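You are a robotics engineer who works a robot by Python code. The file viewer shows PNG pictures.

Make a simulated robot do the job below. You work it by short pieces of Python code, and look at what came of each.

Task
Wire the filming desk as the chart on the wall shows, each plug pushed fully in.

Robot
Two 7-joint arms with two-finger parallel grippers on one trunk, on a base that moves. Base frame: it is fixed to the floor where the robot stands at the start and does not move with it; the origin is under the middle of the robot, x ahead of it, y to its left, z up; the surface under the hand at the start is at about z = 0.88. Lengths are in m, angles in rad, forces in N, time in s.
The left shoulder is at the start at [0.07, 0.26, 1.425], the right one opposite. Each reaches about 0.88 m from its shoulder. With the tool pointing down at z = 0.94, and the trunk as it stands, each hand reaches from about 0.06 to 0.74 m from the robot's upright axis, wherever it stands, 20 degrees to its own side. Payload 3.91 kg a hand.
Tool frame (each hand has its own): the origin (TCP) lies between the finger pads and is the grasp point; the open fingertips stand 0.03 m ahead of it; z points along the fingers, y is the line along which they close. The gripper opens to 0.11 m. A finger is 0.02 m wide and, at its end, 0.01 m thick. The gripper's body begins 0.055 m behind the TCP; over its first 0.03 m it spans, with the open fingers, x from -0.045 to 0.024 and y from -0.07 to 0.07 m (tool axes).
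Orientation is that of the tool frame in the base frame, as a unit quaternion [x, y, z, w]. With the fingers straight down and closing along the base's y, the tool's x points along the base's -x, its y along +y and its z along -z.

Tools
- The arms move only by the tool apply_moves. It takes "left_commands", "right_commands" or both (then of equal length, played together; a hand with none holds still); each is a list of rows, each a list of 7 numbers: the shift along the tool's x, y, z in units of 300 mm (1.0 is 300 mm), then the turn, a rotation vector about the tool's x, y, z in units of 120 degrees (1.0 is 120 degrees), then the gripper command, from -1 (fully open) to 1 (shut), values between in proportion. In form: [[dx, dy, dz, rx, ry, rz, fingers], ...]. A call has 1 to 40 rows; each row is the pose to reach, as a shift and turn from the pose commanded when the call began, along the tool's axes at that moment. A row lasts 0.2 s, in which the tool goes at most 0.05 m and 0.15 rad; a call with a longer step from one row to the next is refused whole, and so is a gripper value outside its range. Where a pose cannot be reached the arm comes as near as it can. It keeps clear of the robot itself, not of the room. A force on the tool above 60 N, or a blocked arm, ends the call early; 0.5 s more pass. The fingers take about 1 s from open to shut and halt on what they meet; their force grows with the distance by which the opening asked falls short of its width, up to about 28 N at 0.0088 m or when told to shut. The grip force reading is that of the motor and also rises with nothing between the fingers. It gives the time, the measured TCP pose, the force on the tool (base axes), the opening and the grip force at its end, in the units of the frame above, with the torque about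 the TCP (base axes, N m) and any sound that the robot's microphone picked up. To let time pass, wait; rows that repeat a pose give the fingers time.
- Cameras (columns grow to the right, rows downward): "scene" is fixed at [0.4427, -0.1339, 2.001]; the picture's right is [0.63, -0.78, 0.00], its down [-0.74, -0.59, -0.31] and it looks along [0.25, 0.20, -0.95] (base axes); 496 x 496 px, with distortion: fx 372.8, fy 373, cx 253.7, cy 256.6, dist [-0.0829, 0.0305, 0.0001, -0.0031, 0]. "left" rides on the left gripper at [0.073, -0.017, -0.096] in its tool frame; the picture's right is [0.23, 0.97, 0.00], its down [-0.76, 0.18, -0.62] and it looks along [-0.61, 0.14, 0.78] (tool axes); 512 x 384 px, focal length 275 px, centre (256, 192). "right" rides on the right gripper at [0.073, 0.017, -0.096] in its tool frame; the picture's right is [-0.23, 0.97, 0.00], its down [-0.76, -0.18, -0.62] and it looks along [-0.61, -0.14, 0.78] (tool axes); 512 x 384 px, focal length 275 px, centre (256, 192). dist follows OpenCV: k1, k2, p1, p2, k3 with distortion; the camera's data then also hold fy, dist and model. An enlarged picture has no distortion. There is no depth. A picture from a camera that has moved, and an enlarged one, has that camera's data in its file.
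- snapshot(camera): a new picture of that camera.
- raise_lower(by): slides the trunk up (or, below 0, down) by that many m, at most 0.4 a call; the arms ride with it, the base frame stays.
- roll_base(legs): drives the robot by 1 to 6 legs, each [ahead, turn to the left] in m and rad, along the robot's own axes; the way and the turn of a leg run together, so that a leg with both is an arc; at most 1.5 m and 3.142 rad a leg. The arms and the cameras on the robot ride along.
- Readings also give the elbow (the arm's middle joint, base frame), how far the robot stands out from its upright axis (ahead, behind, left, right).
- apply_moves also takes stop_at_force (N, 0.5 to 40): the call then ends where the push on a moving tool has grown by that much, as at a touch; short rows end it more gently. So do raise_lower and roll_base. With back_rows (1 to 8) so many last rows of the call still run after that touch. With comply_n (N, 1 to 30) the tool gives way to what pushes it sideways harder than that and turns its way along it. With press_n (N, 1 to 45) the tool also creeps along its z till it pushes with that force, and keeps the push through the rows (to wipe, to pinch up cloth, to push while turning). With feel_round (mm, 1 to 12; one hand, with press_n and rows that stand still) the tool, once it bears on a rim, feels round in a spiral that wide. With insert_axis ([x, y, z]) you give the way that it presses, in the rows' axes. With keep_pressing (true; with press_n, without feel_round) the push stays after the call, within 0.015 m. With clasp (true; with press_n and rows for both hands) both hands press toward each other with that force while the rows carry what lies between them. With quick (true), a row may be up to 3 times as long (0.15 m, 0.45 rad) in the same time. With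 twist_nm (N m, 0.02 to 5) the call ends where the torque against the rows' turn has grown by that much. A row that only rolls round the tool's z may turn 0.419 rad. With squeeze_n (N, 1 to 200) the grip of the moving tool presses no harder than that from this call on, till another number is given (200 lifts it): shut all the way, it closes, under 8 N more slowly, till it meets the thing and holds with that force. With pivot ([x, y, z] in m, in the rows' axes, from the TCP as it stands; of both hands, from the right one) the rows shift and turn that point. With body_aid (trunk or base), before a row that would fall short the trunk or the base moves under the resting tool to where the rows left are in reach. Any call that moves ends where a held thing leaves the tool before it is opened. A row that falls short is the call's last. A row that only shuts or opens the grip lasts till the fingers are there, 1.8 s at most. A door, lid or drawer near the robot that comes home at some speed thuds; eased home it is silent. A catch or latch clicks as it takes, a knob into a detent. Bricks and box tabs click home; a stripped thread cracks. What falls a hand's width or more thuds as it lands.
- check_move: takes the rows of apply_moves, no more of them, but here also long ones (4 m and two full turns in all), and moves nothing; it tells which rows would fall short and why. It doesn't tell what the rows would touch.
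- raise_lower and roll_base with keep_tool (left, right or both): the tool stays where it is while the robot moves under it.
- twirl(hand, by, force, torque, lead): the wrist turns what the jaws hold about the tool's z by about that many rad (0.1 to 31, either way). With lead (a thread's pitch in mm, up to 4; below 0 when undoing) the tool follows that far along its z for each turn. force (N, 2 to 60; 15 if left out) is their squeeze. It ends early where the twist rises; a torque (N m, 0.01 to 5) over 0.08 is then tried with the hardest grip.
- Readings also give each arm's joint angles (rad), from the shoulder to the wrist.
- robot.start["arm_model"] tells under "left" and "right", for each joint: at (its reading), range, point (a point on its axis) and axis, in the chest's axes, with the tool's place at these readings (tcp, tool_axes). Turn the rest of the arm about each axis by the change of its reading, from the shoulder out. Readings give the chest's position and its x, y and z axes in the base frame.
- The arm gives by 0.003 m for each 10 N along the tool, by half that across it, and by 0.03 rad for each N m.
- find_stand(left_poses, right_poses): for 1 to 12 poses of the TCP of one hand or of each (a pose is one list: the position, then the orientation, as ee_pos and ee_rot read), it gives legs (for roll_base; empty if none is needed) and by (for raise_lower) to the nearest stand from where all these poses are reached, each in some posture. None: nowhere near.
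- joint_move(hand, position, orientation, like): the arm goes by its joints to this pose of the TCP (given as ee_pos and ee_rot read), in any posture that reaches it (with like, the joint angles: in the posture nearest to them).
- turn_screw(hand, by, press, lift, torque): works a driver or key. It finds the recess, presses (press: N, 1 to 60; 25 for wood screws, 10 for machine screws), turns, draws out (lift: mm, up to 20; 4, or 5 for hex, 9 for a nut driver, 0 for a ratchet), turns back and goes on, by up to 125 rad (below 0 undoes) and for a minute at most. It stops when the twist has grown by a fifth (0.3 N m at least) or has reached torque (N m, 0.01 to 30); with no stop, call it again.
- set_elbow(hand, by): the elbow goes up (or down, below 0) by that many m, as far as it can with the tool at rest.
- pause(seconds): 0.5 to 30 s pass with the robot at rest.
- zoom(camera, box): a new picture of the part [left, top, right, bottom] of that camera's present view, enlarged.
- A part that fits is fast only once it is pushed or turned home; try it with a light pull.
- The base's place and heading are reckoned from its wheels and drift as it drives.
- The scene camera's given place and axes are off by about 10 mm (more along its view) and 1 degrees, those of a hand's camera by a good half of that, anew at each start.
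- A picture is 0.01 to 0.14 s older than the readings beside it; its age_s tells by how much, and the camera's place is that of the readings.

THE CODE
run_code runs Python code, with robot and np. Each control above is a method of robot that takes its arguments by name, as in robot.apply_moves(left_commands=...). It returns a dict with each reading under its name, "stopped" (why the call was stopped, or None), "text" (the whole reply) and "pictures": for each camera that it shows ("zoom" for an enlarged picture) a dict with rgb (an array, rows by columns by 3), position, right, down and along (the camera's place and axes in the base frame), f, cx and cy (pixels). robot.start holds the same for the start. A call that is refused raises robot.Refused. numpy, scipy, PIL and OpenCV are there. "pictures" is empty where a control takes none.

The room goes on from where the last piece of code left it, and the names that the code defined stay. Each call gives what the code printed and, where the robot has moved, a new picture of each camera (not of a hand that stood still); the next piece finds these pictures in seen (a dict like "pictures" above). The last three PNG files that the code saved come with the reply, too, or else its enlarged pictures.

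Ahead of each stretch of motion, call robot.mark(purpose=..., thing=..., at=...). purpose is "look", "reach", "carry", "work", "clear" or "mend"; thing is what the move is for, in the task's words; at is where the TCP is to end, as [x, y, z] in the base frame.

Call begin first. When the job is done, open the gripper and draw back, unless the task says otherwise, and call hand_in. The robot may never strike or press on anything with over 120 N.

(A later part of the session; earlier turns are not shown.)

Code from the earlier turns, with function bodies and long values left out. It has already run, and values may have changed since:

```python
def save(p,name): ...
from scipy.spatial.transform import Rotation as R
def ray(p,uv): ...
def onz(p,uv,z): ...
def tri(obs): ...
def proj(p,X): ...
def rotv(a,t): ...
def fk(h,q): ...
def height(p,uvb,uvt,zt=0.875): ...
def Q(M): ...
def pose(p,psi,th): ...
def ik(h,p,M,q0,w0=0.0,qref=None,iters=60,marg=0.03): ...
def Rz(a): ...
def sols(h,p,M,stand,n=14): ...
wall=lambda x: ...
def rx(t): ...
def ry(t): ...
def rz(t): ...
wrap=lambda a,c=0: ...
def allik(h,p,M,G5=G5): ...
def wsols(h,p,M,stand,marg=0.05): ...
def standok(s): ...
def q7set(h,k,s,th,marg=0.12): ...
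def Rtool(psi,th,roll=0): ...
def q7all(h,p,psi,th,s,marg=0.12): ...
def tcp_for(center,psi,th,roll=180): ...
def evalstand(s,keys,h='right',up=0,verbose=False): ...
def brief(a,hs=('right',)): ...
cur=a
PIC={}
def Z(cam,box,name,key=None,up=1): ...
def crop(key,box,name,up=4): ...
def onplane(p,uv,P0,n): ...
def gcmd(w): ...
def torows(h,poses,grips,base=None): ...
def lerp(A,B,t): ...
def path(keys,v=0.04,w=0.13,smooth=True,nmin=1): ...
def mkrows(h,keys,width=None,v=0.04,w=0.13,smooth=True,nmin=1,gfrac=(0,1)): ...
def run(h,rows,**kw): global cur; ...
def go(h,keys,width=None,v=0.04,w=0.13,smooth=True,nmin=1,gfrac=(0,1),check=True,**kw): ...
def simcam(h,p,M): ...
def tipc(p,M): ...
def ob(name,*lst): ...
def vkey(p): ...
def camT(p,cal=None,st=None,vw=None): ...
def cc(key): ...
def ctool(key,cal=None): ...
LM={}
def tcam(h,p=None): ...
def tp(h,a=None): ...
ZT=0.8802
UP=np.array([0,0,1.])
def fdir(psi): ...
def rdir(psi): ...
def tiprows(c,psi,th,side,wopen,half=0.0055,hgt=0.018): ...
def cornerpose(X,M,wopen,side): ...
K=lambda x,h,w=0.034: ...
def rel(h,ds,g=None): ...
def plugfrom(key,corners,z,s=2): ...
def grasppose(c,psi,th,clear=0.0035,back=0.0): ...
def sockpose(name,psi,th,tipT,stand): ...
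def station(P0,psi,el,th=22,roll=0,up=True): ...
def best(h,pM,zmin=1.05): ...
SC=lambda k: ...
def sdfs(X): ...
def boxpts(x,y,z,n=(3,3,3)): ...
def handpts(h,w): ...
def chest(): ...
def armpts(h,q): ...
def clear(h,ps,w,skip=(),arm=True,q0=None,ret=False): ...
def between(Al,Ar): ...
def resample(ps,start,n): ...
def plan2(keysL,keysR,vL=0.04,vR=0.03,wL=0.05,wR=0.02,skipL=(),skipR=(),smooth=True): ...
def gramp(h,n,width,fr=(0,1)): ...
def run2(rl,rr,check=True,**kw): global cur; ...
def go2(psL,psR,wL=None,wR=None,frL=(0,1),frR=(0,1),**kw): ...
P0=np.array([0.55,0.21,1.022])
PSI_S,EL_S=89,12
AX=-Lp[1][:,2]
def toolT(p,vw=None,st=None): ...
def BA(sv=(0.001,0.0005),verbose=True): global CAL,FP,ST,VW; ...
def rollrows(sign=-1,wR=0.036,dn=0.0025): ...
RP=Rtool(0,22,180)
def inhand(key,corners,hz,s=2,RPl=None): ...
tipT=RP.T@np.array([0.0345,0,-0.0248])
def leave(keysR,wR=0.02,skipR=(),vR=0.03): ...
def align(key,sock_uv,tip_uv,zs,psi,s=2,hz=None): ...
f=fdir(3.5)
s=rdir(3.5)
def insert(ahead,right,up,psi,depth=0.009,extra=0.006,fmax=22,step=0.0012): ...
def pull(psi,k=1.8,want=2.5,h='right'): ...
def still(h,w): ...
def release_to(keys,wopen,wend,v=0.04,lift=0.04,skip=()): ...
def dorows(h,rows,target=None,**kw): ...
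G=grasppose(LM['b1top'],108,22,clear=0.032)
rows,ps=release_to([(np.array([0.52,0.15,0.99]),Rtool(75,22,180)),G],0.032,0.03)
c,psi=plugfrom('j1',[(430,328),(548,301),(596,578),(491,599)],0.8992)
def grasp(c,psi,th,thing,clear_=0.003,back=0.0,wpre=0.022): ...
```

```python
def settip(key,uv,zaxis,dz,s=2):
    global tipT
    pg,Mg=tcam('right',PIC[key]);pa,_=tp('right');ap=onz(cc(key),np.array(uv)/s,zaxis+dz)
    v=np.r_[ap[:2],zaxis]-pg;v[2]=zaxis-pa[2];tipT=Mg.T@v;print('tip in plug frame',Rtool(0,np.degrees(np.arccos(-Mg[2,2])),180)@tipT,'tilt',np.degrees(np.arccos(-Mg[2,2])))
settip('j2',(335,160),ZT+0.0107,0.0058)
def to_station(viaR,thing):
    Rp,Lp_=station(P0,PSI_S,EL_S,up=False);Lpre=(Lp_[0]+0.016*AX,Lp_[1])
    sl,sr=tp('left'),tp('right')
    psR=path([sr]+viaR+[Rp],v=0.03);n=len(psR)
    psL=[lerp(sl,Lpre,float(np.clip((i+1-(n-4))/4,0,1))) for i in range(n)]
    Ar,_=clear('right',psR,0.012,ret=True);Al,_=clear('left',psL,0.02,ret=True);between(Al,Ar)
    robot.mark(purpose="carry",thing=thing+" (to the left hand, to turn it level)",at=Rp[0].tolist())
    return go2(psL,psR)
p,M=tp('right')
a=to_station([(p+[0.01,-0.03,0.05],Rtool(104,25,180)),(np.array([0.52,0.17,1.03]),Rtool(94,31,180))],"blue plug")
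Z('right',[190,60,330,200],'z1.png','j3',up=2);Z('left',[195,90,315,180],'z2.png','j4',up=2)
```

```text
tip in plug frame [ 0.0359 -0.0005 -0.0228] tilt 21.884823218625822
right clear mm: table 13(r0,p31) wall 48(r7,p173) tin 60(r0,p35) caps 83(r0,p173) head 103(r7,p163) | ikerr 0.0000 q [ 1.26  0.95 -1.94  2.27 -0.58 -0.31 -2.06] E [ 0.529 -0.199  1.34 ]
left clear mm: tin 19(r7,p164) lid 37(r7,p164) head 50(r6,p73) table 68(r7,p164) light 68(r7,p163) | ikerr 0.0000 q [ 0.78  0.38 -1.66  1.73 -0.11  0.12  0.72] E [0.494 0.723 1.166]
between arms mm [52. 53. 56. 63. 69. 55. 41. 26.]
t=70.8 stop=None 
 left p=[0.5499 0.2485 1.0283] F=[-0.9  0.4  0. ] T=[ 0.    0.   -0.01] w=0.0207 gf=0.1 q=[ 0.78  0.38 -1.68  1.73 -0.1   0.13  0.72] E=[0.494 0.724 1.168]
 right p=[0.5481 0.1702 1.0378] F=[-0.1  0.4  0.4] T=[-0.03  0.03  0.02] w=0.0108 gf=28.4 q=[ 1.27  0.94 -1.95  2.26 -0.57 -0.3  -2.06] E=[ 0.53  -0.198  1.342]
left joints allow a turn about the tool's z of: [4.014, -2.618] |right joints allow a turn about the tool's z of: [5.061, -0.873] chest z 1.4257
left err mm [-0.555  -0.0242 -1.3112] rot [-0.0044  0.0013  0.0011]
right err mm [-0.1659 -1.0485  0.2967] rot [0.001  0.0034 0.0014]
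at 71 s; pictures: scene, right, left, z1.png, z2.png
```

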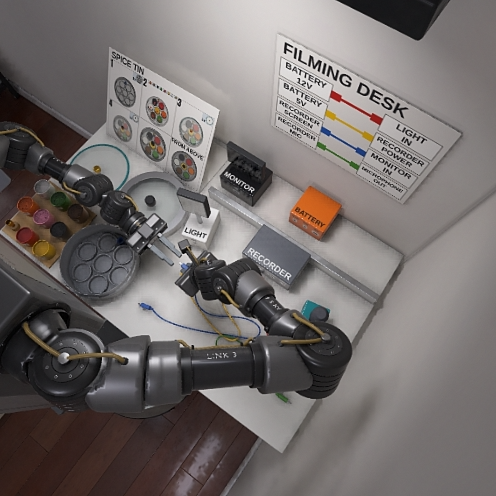

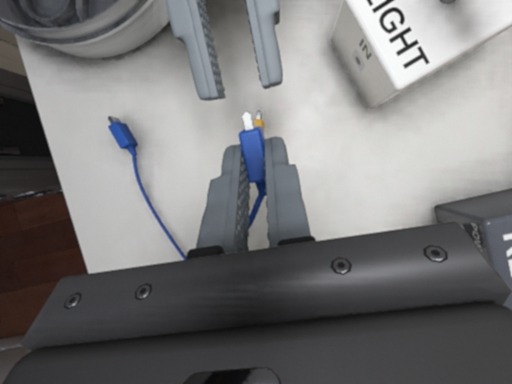

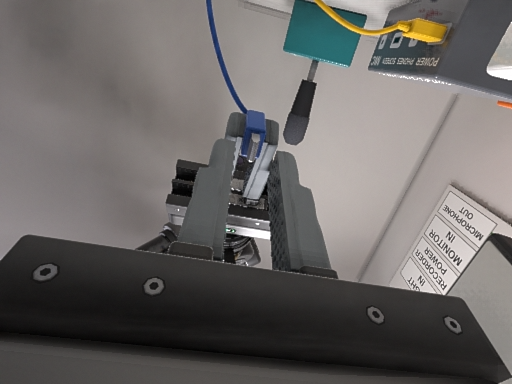

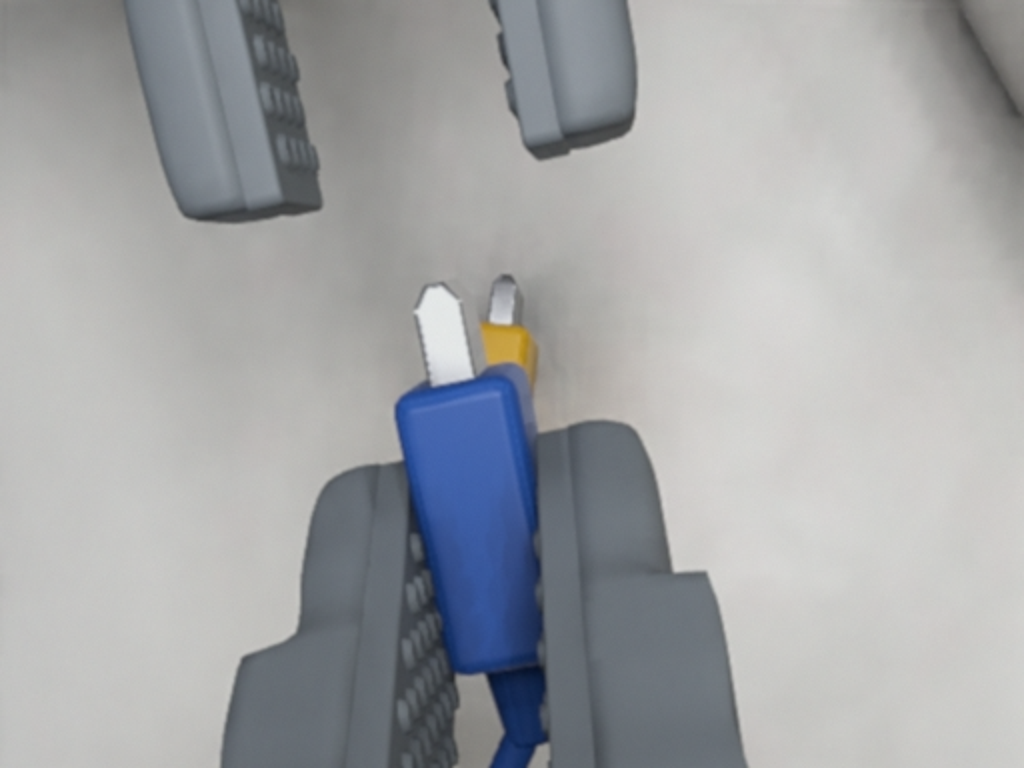

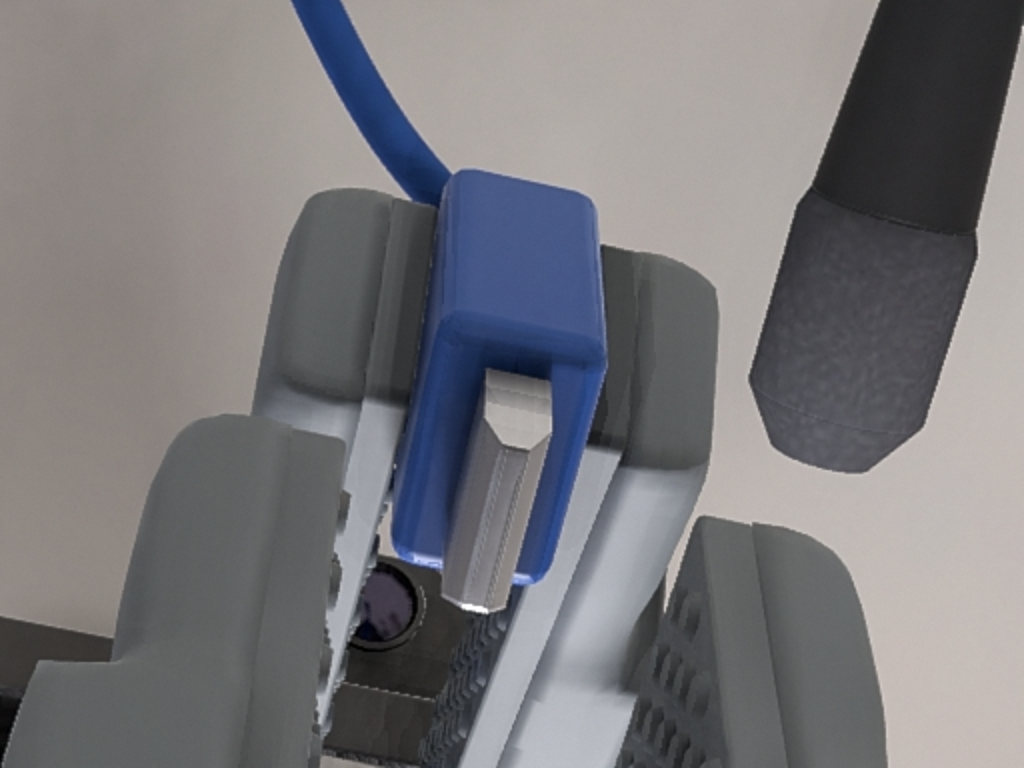

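```python
def tip_in_left(kr,apex,fa,fb,kl,e0,e1,dz,s=2):
    hz=(RP@tipT)[2]
    A=inhand(kr,[apex],hz+dz,s)[0];Fm=inhand(kr,[fa,fb],hz+0.0095,s);gap=Fm.mean(0)[0]-A[0]
    ct=ctool(kl);X=np.mean([onplane(ct,np.array(e)/s,(0,0,0.0302+gap),np.array([0,0,1.])) for e in(e0,e1)],0)
    tL,ML=tp('left');tR,MR=tp('right')
    print('gap %.4f lateral(right cam) %.4f'%(gap,-(A[1]-Fm.mean(0)[1])),'tip in left',X,'by poses',ML.T@(tR+MR@tipT-tL),'apex',A)
    return X
def pinch(X,thing,overlap=0.0066):
    d=np.array(X)-[0,0,0.0302-overlap];tL,ML=tp('left')
    rows=[list(map(float,np.r_[d*np.array([a_,a_,b_])/0.3,0,0,0,g])) for a_,b_,g in [(0.7,0.3,gcmd(0.019)),(1,0.75,gcmd(0.017)),(1,1,gcmd(0.015)),(1,1,gcmd(0.012)),(1,1,1.0)]]
    robot.mark(purpose="reach",thing=thing+"'s tip (left hand takes it to turn it level)",at=(tL+ML@d).tolist())
    a=run('left',rows);brief(a,('right',));return a
X=tip_in_left('j3',(436,285),(528,150),(285,203),'j4',(517,447),(474,604),0.0058)
assert abs(X[0])<0.004 and abs(X[1])<0.004 and 0.034<X[2]<0.045
a=pinch(X,"blue plug")
Z('right',[200,70,320,190],'z1.png','j5',up=2)
```

```text
gap 0.0094 lateral(right cam) 0.0003 tip in left [0.0005 0.0003 0.0396] by poses [-0.0016  0.0003  0.0396] apex [ 0.0359 -0.0005 -0.0169]
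t=72.7 stop=None 
 left p=[0.5493 0.2326 1.0253] F=[-1.7  0.3 -0.3] T=[-0.01  0.   -0.02] w=0.0035 gf=28.4 q=[ 0.77  0.34 -1.67  1.7  -0.1   0.12  0.72] E=[0.495 0.708 1.157]
left joints allow a turn about the tool's z of: [4.014, -2.618]
t=72.7 stop=None 
 right p=[0.5482 0.1702 1.0378] F=[ 1.  -0.7  0.6] T=[ 0.02 -0.02 -0.02] w=0.0108 gf=28.5 q=[ 1.27  0.94 -1.95  2.27 -0.57 -0.3  -2.07] E=[ 0.53  -0.198  1.342]
at 73 s; pictures: scene, left, z1.png
```

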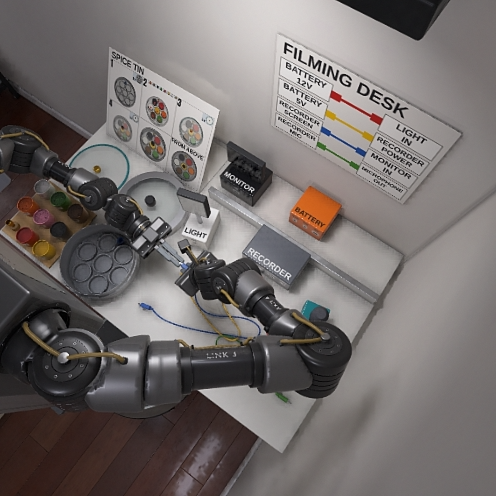

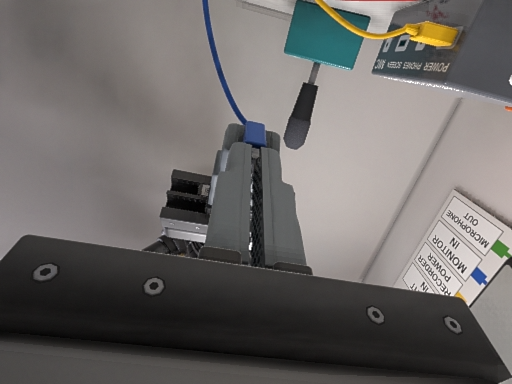

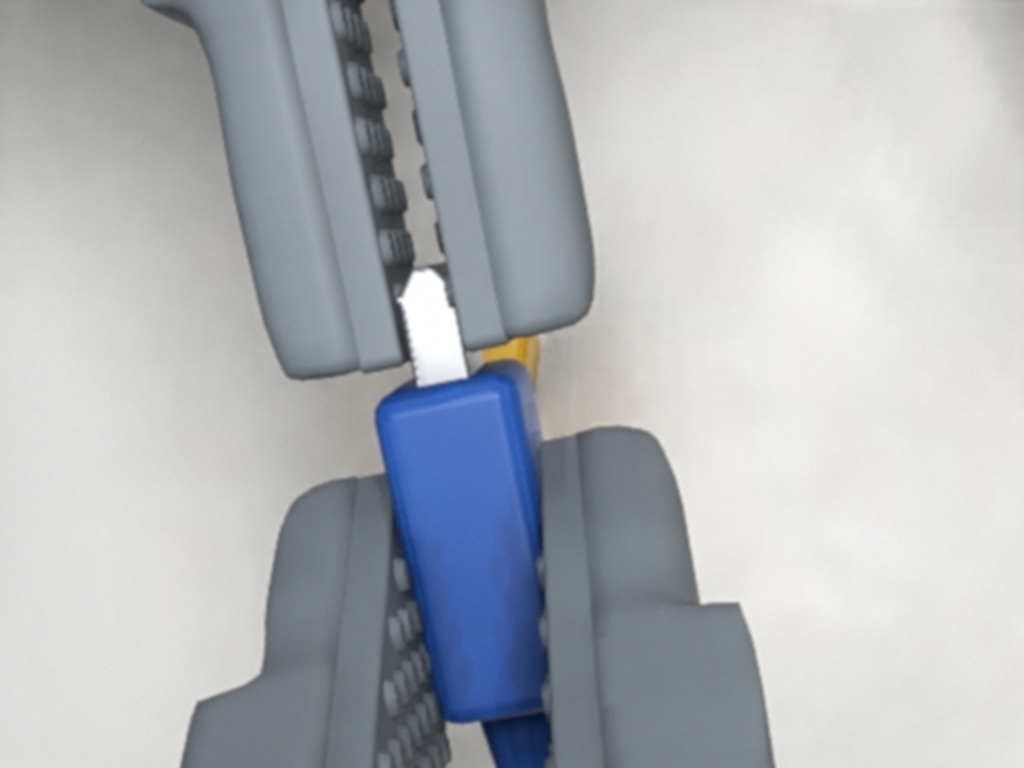

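```python
def turnlevel(thing,dn=0.0):
    rl,rr=rollrows(dn=dn,wR=0.038)
    rr[-1][6]=gcmd(0.03)
    rl+=[rl[-1]]*2;rr+=[rr[-1][:6]+[gcmd(0.026)],rr[-1][:6]+[1.0]]
    robot.mark(purpose="work",thing=thing+" (turn it level and regrip)",at=tp('right')[0].tolist())
    return run2(rl,rr)
a=turnlevel("blue plug")
Z('right',[200,70,320,190],'z1.png','j6',up=2);Z('left',[195,90,315,180],'z2.png','j7',up=2)
```

```text
t=76.0 stop=None 
 left p=[0.5489 0.2326 1.0255] F=[-0.7  1.2  0.6] T=[ 0.02 -0.01 -0.11] w=0.0035 gf=28.0 q=[ 0.6   0.33 -1.38  1.68 -0.37  0.1   2.15] E=[0.456 0.704 1.129]
 right p=[0.5477 0.1703 1.0373] F=[ 0.3 -0.2  0.5] T=[-0.05 -0.02  0.09] w=0.0188 gf=28.0 q=[ 1.27  0.94 -1.95  2.27 -0.57 -0.31 -2.06] E=[ 0.528 -0.2    1.343]
left joints allow a turn about the tool's z of: [5.585, -1.047] |right joints allow a turn about the tool's z of: [5.061, -0.873] chest z 1.4268
at 76 s; pictures: scene, right, left, z1.png, z2.png
```

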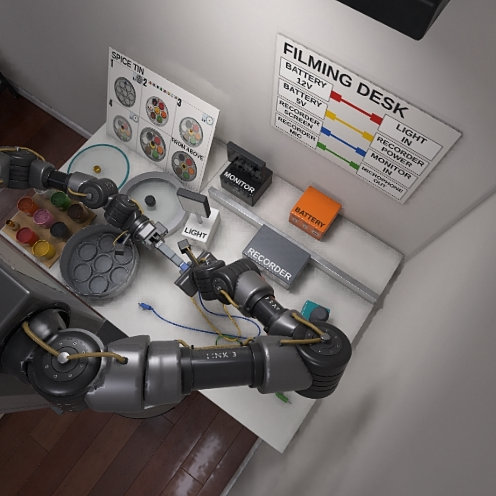

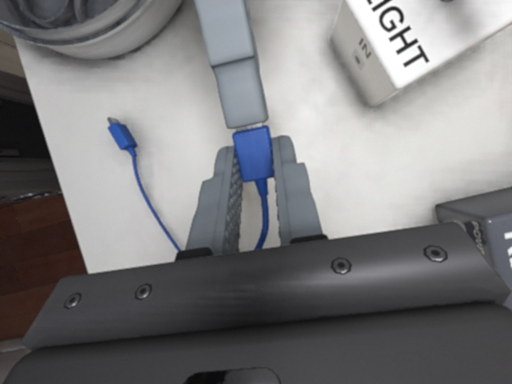

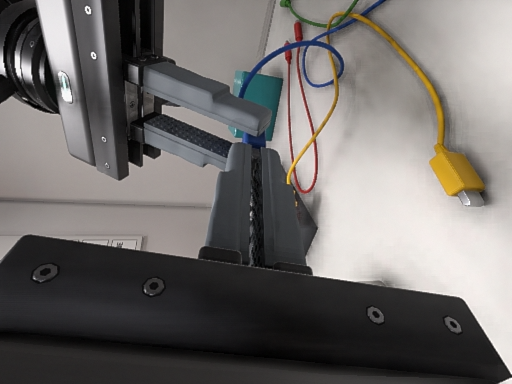

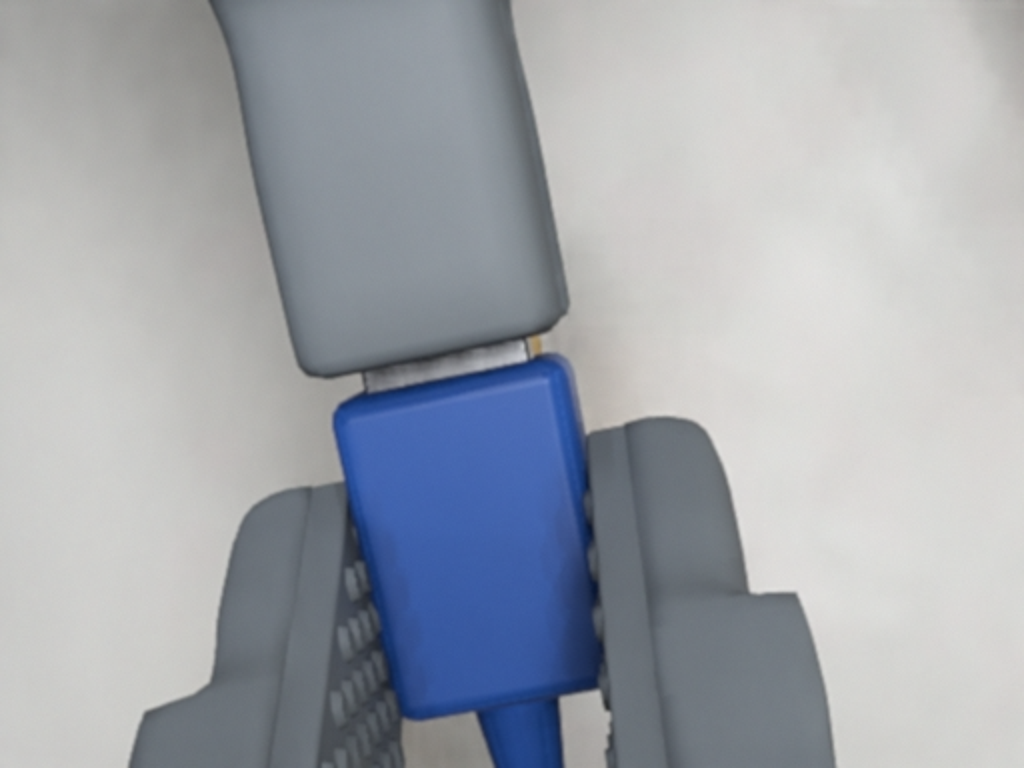

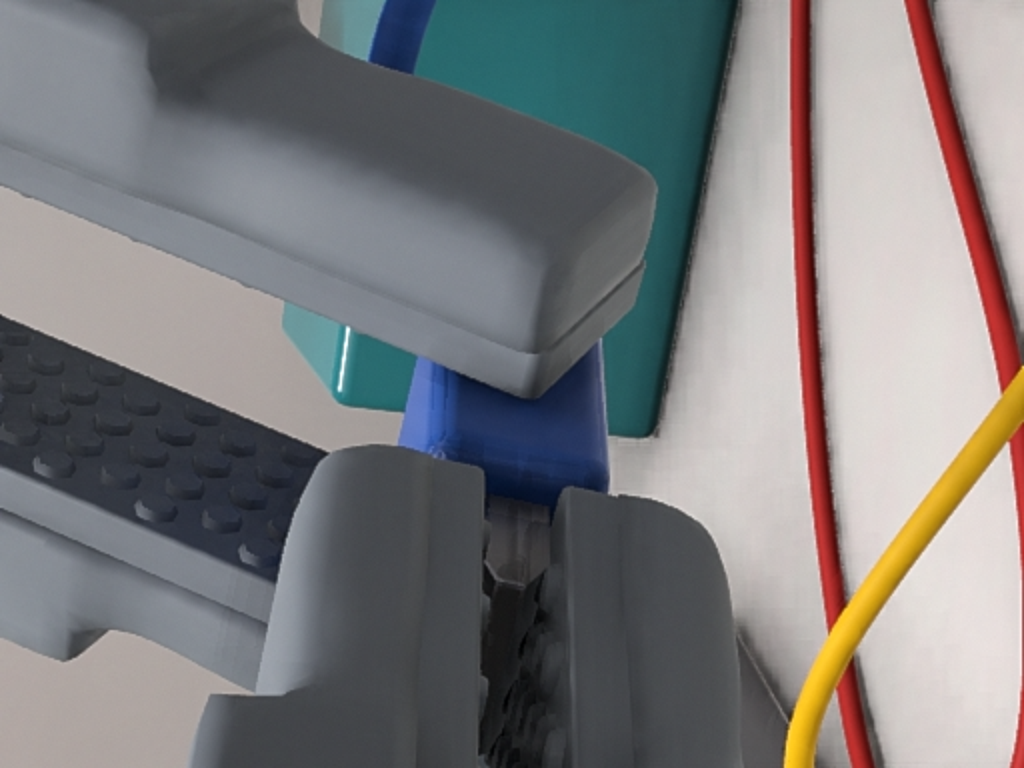

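```python
tipT=RP.T@np.array([0.0359,0,-0.0232])
T=sockpose('SCREEN',3.5,22,tipT,0.018)
rl,rr,ps=leave([(np.array([0.585,0.085,1.02]),Rtool(40,26,180)),(T[0]-0.012*fdir(3.5)+[0,0.003,0.015],Rtool(8,22,180)),T])
robot.mark(purpose="carry",thing="blue plug to RECORDER SCREEN",at=T[0].tolist())
a=run2(rl,rr);print(1000*(tp('right')[0]-T[0]))
Z('right',[170,20,340,148],'z1.png','k1',up=2);Z('left',[325,0,425,75],'z2.png','k2',up=2)
```

```text
right clear mm: wall 22(r9,p173) table 32(r13,p1) rec 34(r13,p7) caps 83(r13,p179) mic 89(r13,p127) | ikerr 0.0000 q [ 1.16  1.   -1.99  1.98 -0.58 -0.76 -0.91] E [ 0.505 -0.213  1.323]
left clear mm: tin 33(r13,p164) light 39(r0,p73) head 41(r6,p73) lid 48(r13,p164) pole 80(r6,p73) | ikerr 0.0001 q [ 0.79  0.54 -1.61  1.84 -0.17  0.16  0.72] E [0.479 0.776 1.185]
between arms mm [ 12.  28.  43.  60.  76.  94. 106. 116. 131. 151. 171. 194. 213. 220.]
t=79.7 stop=None 
 left p=[0.5542 0.3072 1.0502] F=[-0.3 -0.1  0.2] T=[-0.01  0.02  0.02] w=0.0206 gf=0.1 q=[ 0.78  0.54 -1.59  1.84 -0.18  0.16  0.72] E=[0.475 0.778 1.18 ]
 right p=[0.6447 0.0051 0.9431] F=[ 0.4  0.5 -0.1] T=[-0.05  0.    0.  ] w=0.0188 gf=28.2 q=[ 1.15  1.   -1.98  1.98 -0.56 -0.76 -0.92] E=[ 0.506 -0.212  1.325]
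left joints allow a turn about the tool's z of: [4.014, -2.443] |right joints allow a turn about the tool's z of: [4.014, -2.269] chest z 1.4272
[ 0.4495  0.4499 -0.9178]
at 80 s; pictures: scene, right, left, z1.png, z2.png
```

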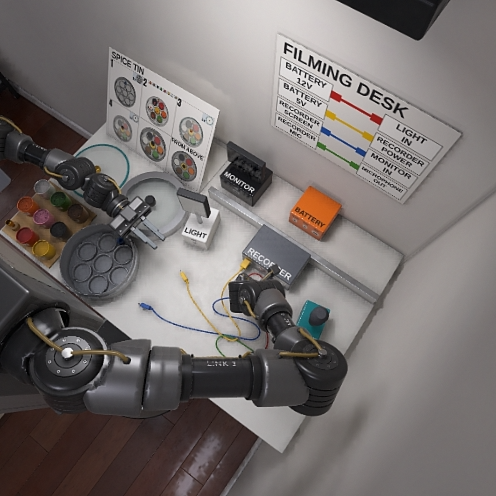

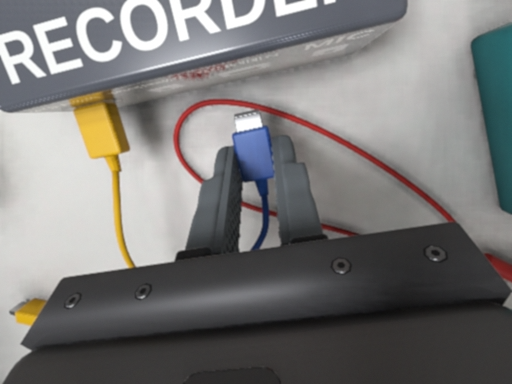

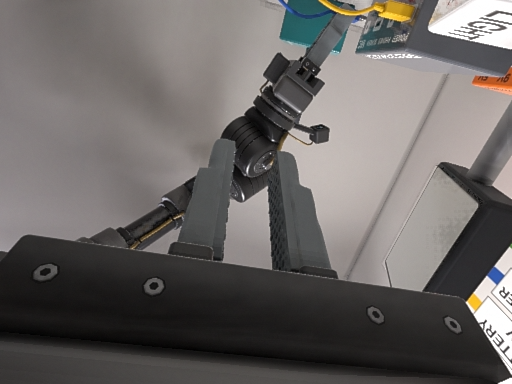

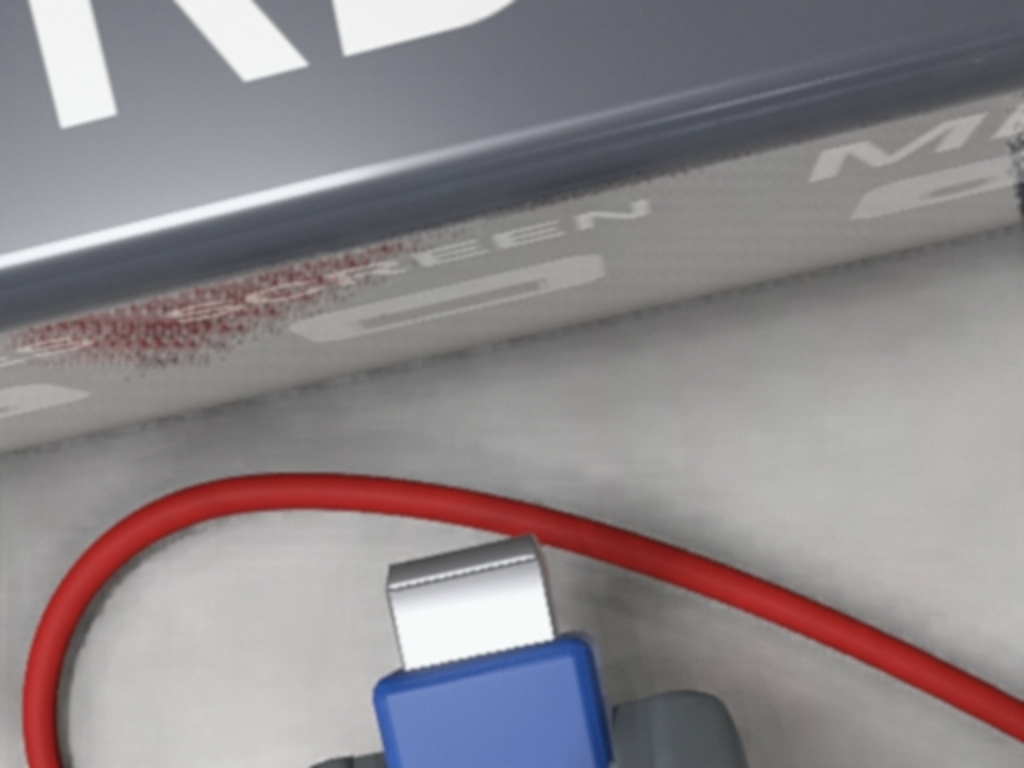

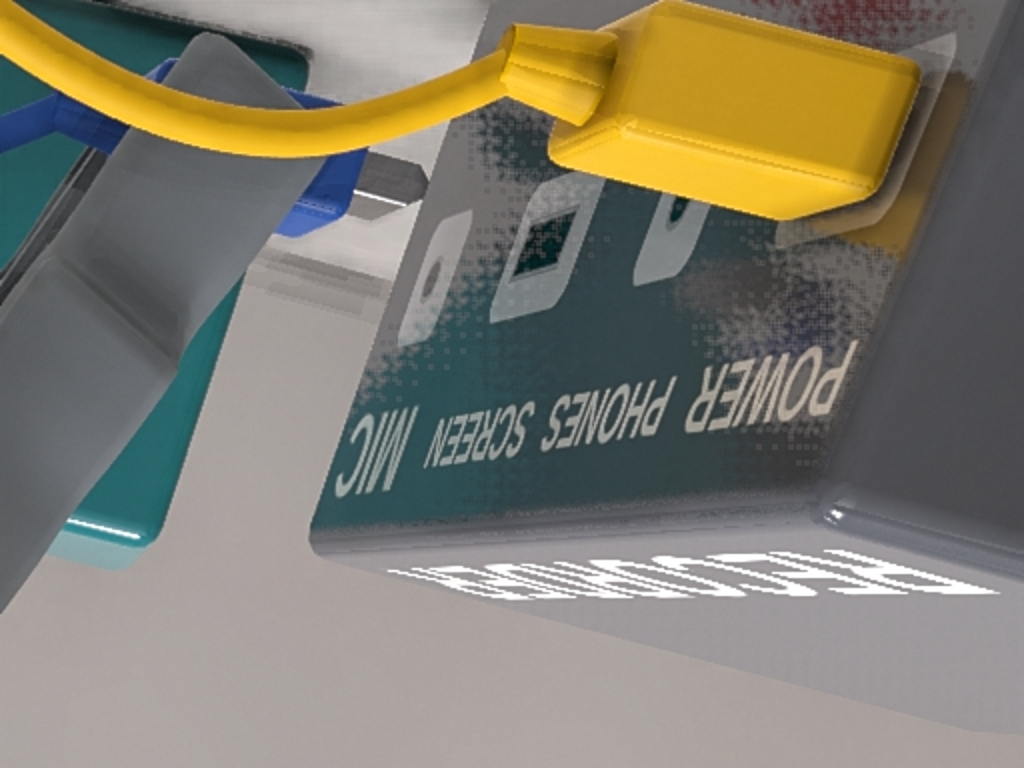

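```python
al=align('k1',(450,298),(462,552),0.9207,3.5)
c=cc('k2');S0=LM['SCREEN'];A=onplane(c,(545/2,245/2),S0,s);B=onplane(c,(427/2,183/2),S0-0.006*s,s);print(A,B,'side view up',A[2]-B[2])
up=0.5*al[2]+0.5*(A[2]-B[2]);assert abs(up)<0.003 and abs(al[1])<0.003
robot.mark(purpose="work",thing="blue plug into RECORDER SCREEN",at=(tp('right')[0]+f*(al[0]+0.009)).tolist())
a=insert(al[0],al[1],up,3.5,fmax=18)
if 'snap' in a['text']: a=pull(3.5)
Z('left',[325,0,425,75],'z2.png','k3',up=2)
```

```text
socket [0.6997 0.0029 0.9207] tip [0.6797 0.0051 0.9195] model tip [0.6798 0.0052 0.9195] | ahead 0.0199 right 0.0034 up(cam) 0.0012 up(avg) 0.0010
 axis [0.998  0.0632 0.002 ] roll 0.004510933942023643
[0.6962 0.0065 0.9221] [0.6773 0.0113 0.9202] side view up 0.001899871924054053
Traceback (most recent call last):
  File "code66", line 4, in <module>
    up=0.5*al[2]+0.5*(A[2]-B[2]);assert abs(up)<0.003 and abs(al[1])<0.003
                                        ^^^^^^^^^^^^^^^^^^^^^^^^^^^^^^^^^^
AssertionError
at 80 s; pictures: none, as the robot has not moved
```

```python
robot.mark(purpose="work",thing="blue plug into RECORDER SCREEN",at=(tp('right')[0]+f*(al[0]+0.009)+s*al[1]).tolist())
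a=insert(al[0],al[1],0.0011,3.5,fmax=18)
if 'snap' in a['text']: a=pull(3.5)
Z('left',[325,0,425,75],'z2.png','k3',up=2)
```

```text
t=83.8 stop=None 
 right p=[0.6735 0.0039 0.9445] F=[-9.7 -1.1 -0.2] T=[ 0.02  0.23 -0.01] w=0.0188 gf=28.1 q=[ 1.18  0.96 -1.96  1.89 -0.62 -0.67 -0.91] E=[ 0.518 -0.206  1.327]
right joints allow a turn about the tool's z of: [4.014, -2.269] |heard: snap
rows 18 travel past face 0.0089 right 0.0028 up 0.0004
t=84.8 stop=None 
 right p=[0.6733 0.0039 0.9442] F=[ 0.   2.9 -0.1] T=[0.02 0.04 0.06] w=0.0188 gf=27.9 q=[ 1.17  0.97 -1.96  1.9  -0.6  -0.69 -0.92] E=[ 0.514 -0.203  1.325]
right joints allow a turn about the tool's z of: [4.014, -2.269]
commanded back 0.0068 moved -0.0001 pull 0.2 N
at 85 s; pictures: scene, right, z2.png
```

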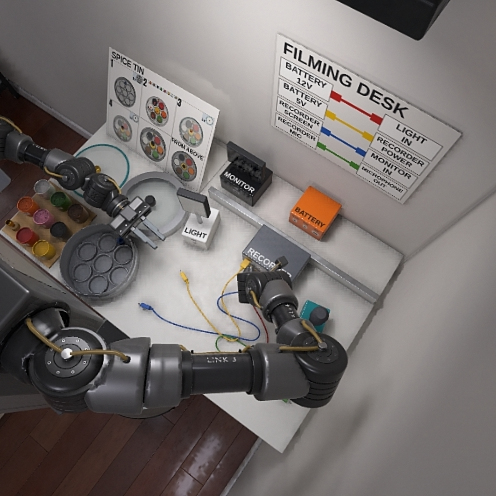

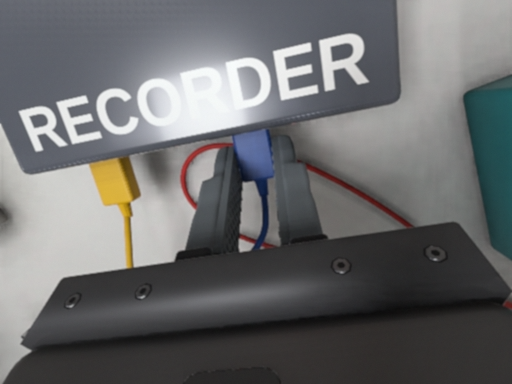

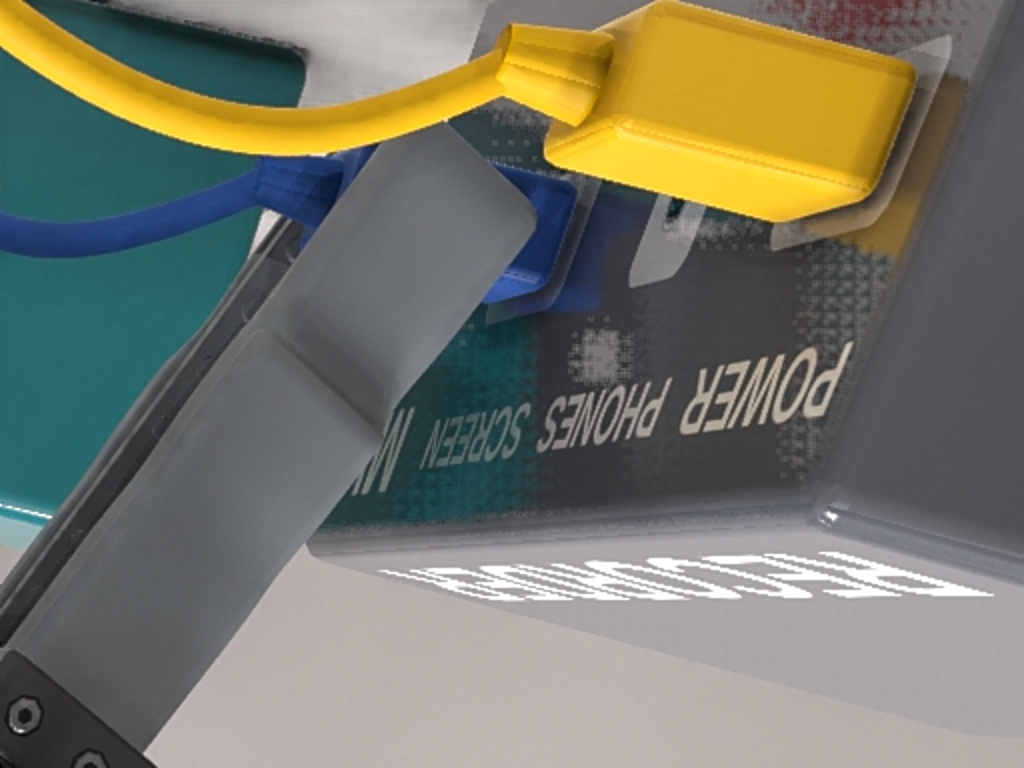

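```python
p,_=tp('right');d=-f*0.002-s*0.001
a=run('right',rel('right',[d,d,d]));print((tp('right')[0]-p)@f)
Z('scene',[150,230,300,380],'z1.png','s2',up=2)
```

```text
t=85.5 stop=None 
 right p=[0.6731 0.004  0.9441] F=[4.6 0.9 0. ] T=[0.02 0.02 0.01] w=0.0188 gf=28.2 q=[ 1.17  0.97 -1.96  1.9  -0.59 -0.7  -0.92] E=[ 0.516 -0.205  1.322]
right joints allow a turn about the tool's z of: [4.014, -2.269]
8.837297361140442e-05
at 86 s; pictures: scene, z1.png
```

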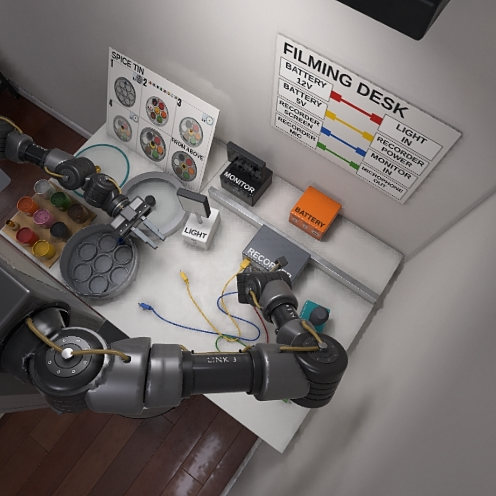

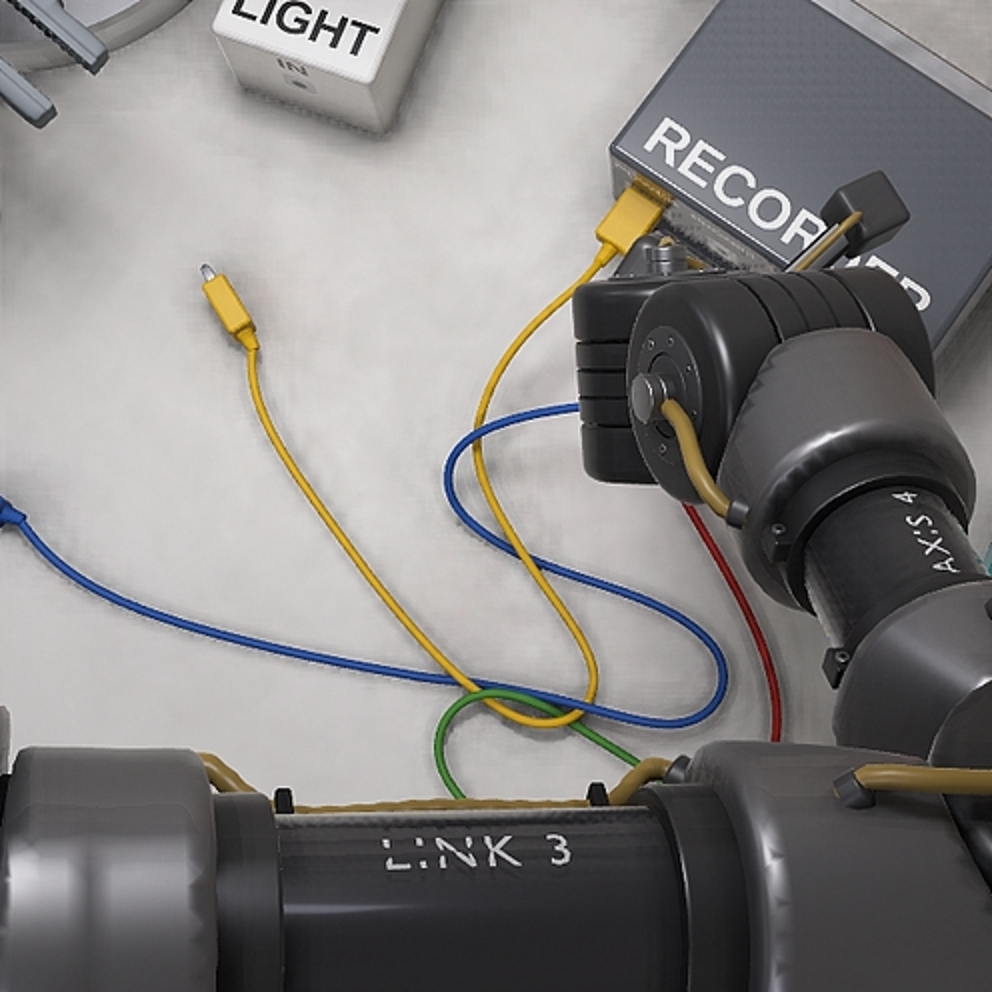

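```python
c=cc('s2');A=onz(c,(207/2,266/2),0.895);B=onz(c,(226/2,301/2),0.898);T_=onz(c,(253/2,346/2),0.89);d=A-T_;psi=np.degrees(np.arctan2(d[1],d[0]));print(A,B,psi)
G=grasppose(B,psi,22,clear=0.031)
rows,ps=release_to([(np.array([0.6,0.08,1.02]),Rtool(35,22,180)),(G[0]+[0.01,-0.025,0.035],Rtool(psi-6,22,180)),G],0.032,0.03,lift=0.055)
robot.mark(purpose="reach",thing="yellow cable's other plug",at=G[0].tolist())
a=dorows('right',rows,G)
Z('right',[180,80,340,200],'z1.png','l1',up=2)
```

```text
[0.5473 0.2329 0.895 ] [0.5401 0.214  0.898 ] 70.01431029291923
right clear mm: rec 5(r0,p35) wall 29(r3,p173) table 31(r12,p1) light 76(r11,p55) caps 76(r0,p179) | ikerr 0.0000 q [ 1.07  0.67 -1.98  2.13 -0.61 -0.72 -1.7 ] E [ 0.564 -0.12   1.267]
left clear mm: tin 34(r0,p164) lid 49(r0,p164) head 64(r0,p73) table 89(r0,p164) light 94(r0,p35) | ikerr 0.0000 q [ 0.77  0.54 -1.59  1.84 -0.18  0.16  0.72] E [0.477 0.777 1.185]
between arms mm [224. 221. 216. 203. 183. 166. 151. 134. 114.  96.  71.  37.  20.]
t=89.7 stop=None 
 right p=[0.5323 0.2045 0.9441] F=[ 0.   0.1 -0.7] T=[-0.01  0.    0.  ] w=0.0310 gf=0.1 q=[ 1.06  0.67 -1.96  2.14 -0.63 -0.74 -1.68] E=[ 0.561 -0.12   1.265]
right joints allow a turn about the tool's z of: [4.712, -1.396]
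 err mm [-4.5315  0.0421  0.7329] rot [-0.0025  0.0013 -0.0029]
at 90 s; pictures: scene, right, z1.png
```

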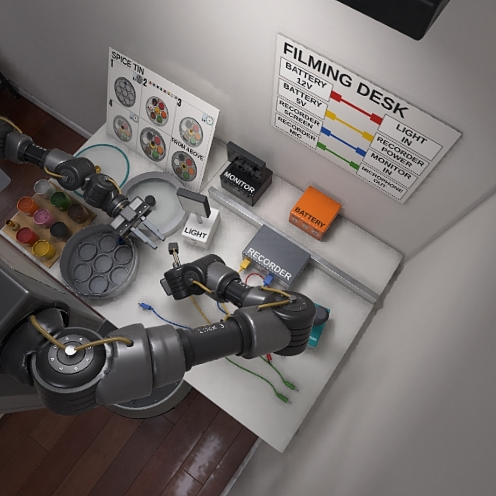

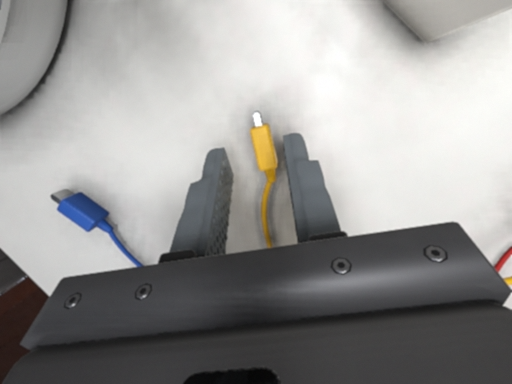

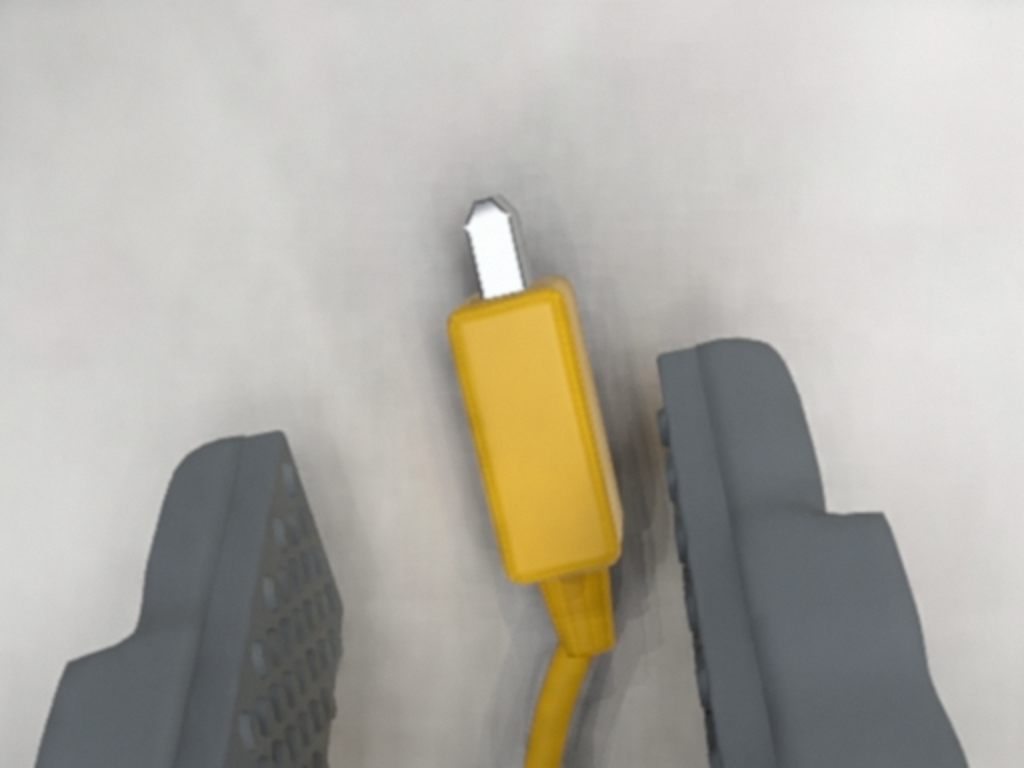

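```python
c,psi=plugfrom('l1',[(444,314),(563,285),(622,560),(513,587)],0.8978)
a=grasp(c,psi,22,"yellow cable's other plug")
Z('right',[200,90,340,195],'z1.png','l2',up=2)
```

```text
centre [0.5385 0.2132 0.8978] len 0.027145809335260684 wid 0.011592705935878116 psi 71.76075405718845
t=91.5 stop=None 
 right p=[0.5355 0.2019 0.9145] F=[-0.2 -0.2  0.1] T=[0.04 0.01 0.03] w=0.0107 gf=28.0 q=[ 1.    0.67 -1.96  2.04 -0.55 -0.69 -1.83] E=[ 0.552 -0.121  1.25 ]
right joints allow a turn about the tool's z of: [5.061, -1.222]
 err mm [ 0.8048 -0.3369 -0.7011] rot [-0.0014  0.0012 -0.0034]
at 92 s; pictures: scene, right, z1.png
```

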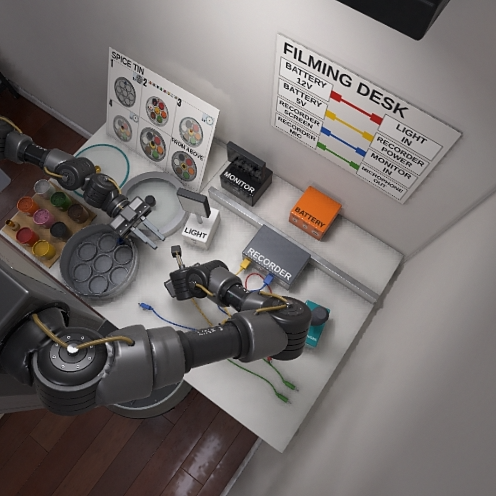

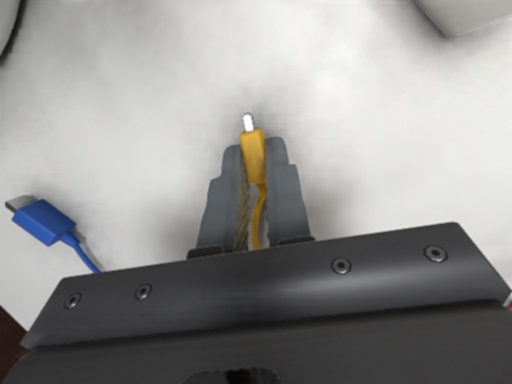

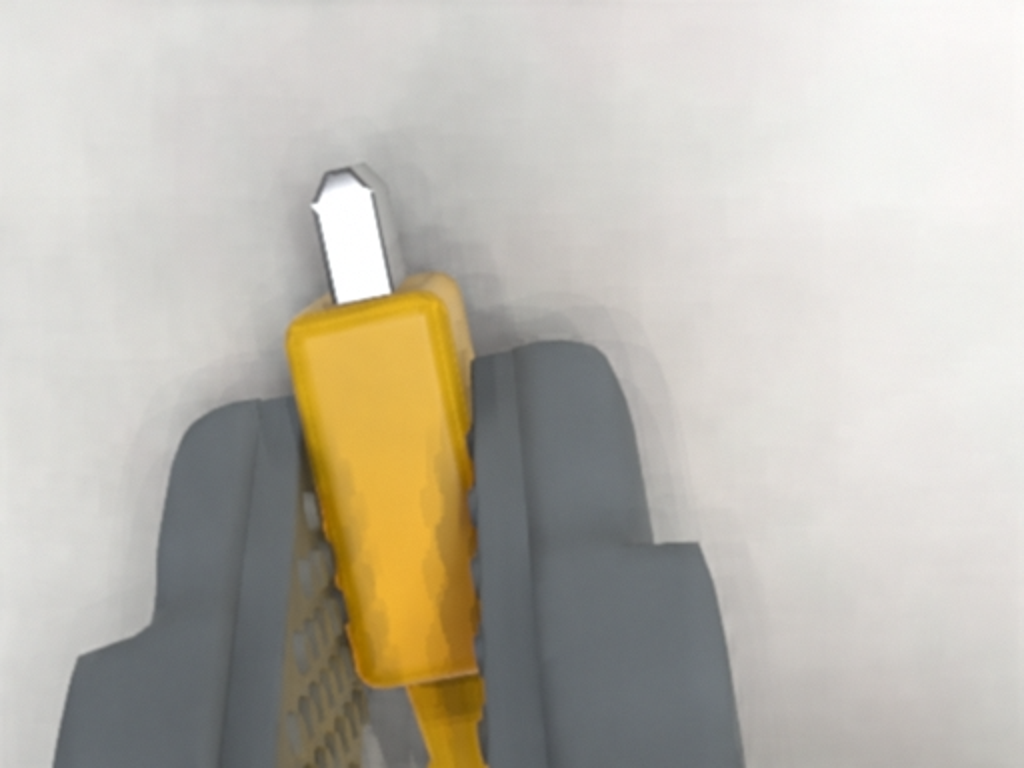

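```python
settip('l2',(338,173),ZT+0.0096,0.0048)
p,M=tp('right')
a=to_station([(p+[0.004,-0.028,0.04],Rtool(78,27,180))],"yellow plug")
Z('right',[190,60,330,200],'z1.png','l3',up=2);Z('left',[195,90,315,180],'z2.png','l4',up=2)
```

```text
tip in plug frame [ 0.035  -0.0002 -0.0241] tilt 21.919834052018533
right clear mm: table 13(r0,p31) wall 48(r5,p173) light 73(r0,p163) head 93(r0,p164) caps 95(r0,p173) | ikerr 0.0000 q [ 1.24  0.94 -1.92  2.26 -0.59 -0.31 -2.07] E [ 0.527 -0.199  1.34 ]
left clear mm: tin 19(r5,p164) lid 37(r5,p164) head 50(r4,p73) table 68(r5,p164) light 68(r5,p163) | ikerr 0.0000 q [ 0.74  0.38 -1.61  1.72 -0.16  0.13  0.69] E [0.485 0.723 1.161]
between arms mm [28. 49. 59. 68. 41. 26.]
t=93.2 stop=None 
 left p=[0.5512 0.2487 1.0305] F=[-0.6 -0.1  0.1] T=[ 0.    0.01 -0.02] w=0.0206 gf=0.1 q=[ 0.74  0.39 -1.6   1.73 -0.18  0.12  0.69] E=[0.485 0.725 1.158]
 right p=[0.5491 0.1708 1.0392] F=[ 0.4 -0.1 -0.2] T=[0.   0.06 0.02] w=0.0107 gf=27.9 q=[ 1.25  0.95 -1.92  2.27 -0.6  -0.31 -2.06] E=[ 0.528 -0.199  1.34 ]
left joints allow a turn about the tool's z of: [4.014, -2.618] |right joints allow a turn about the tool's z of: [5.061, -0.873] chest z 1.4269
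left err mm [1.2272 0.6674 0.9228] rot [0.0032 0.0001 0.0017]
right err mm [-0.3382 -0.7799  1.0553] rot [-0.002  -0.0001 -0.0002]
at 93 s; pictures: scene, right, left, z1.png, z2.png
```

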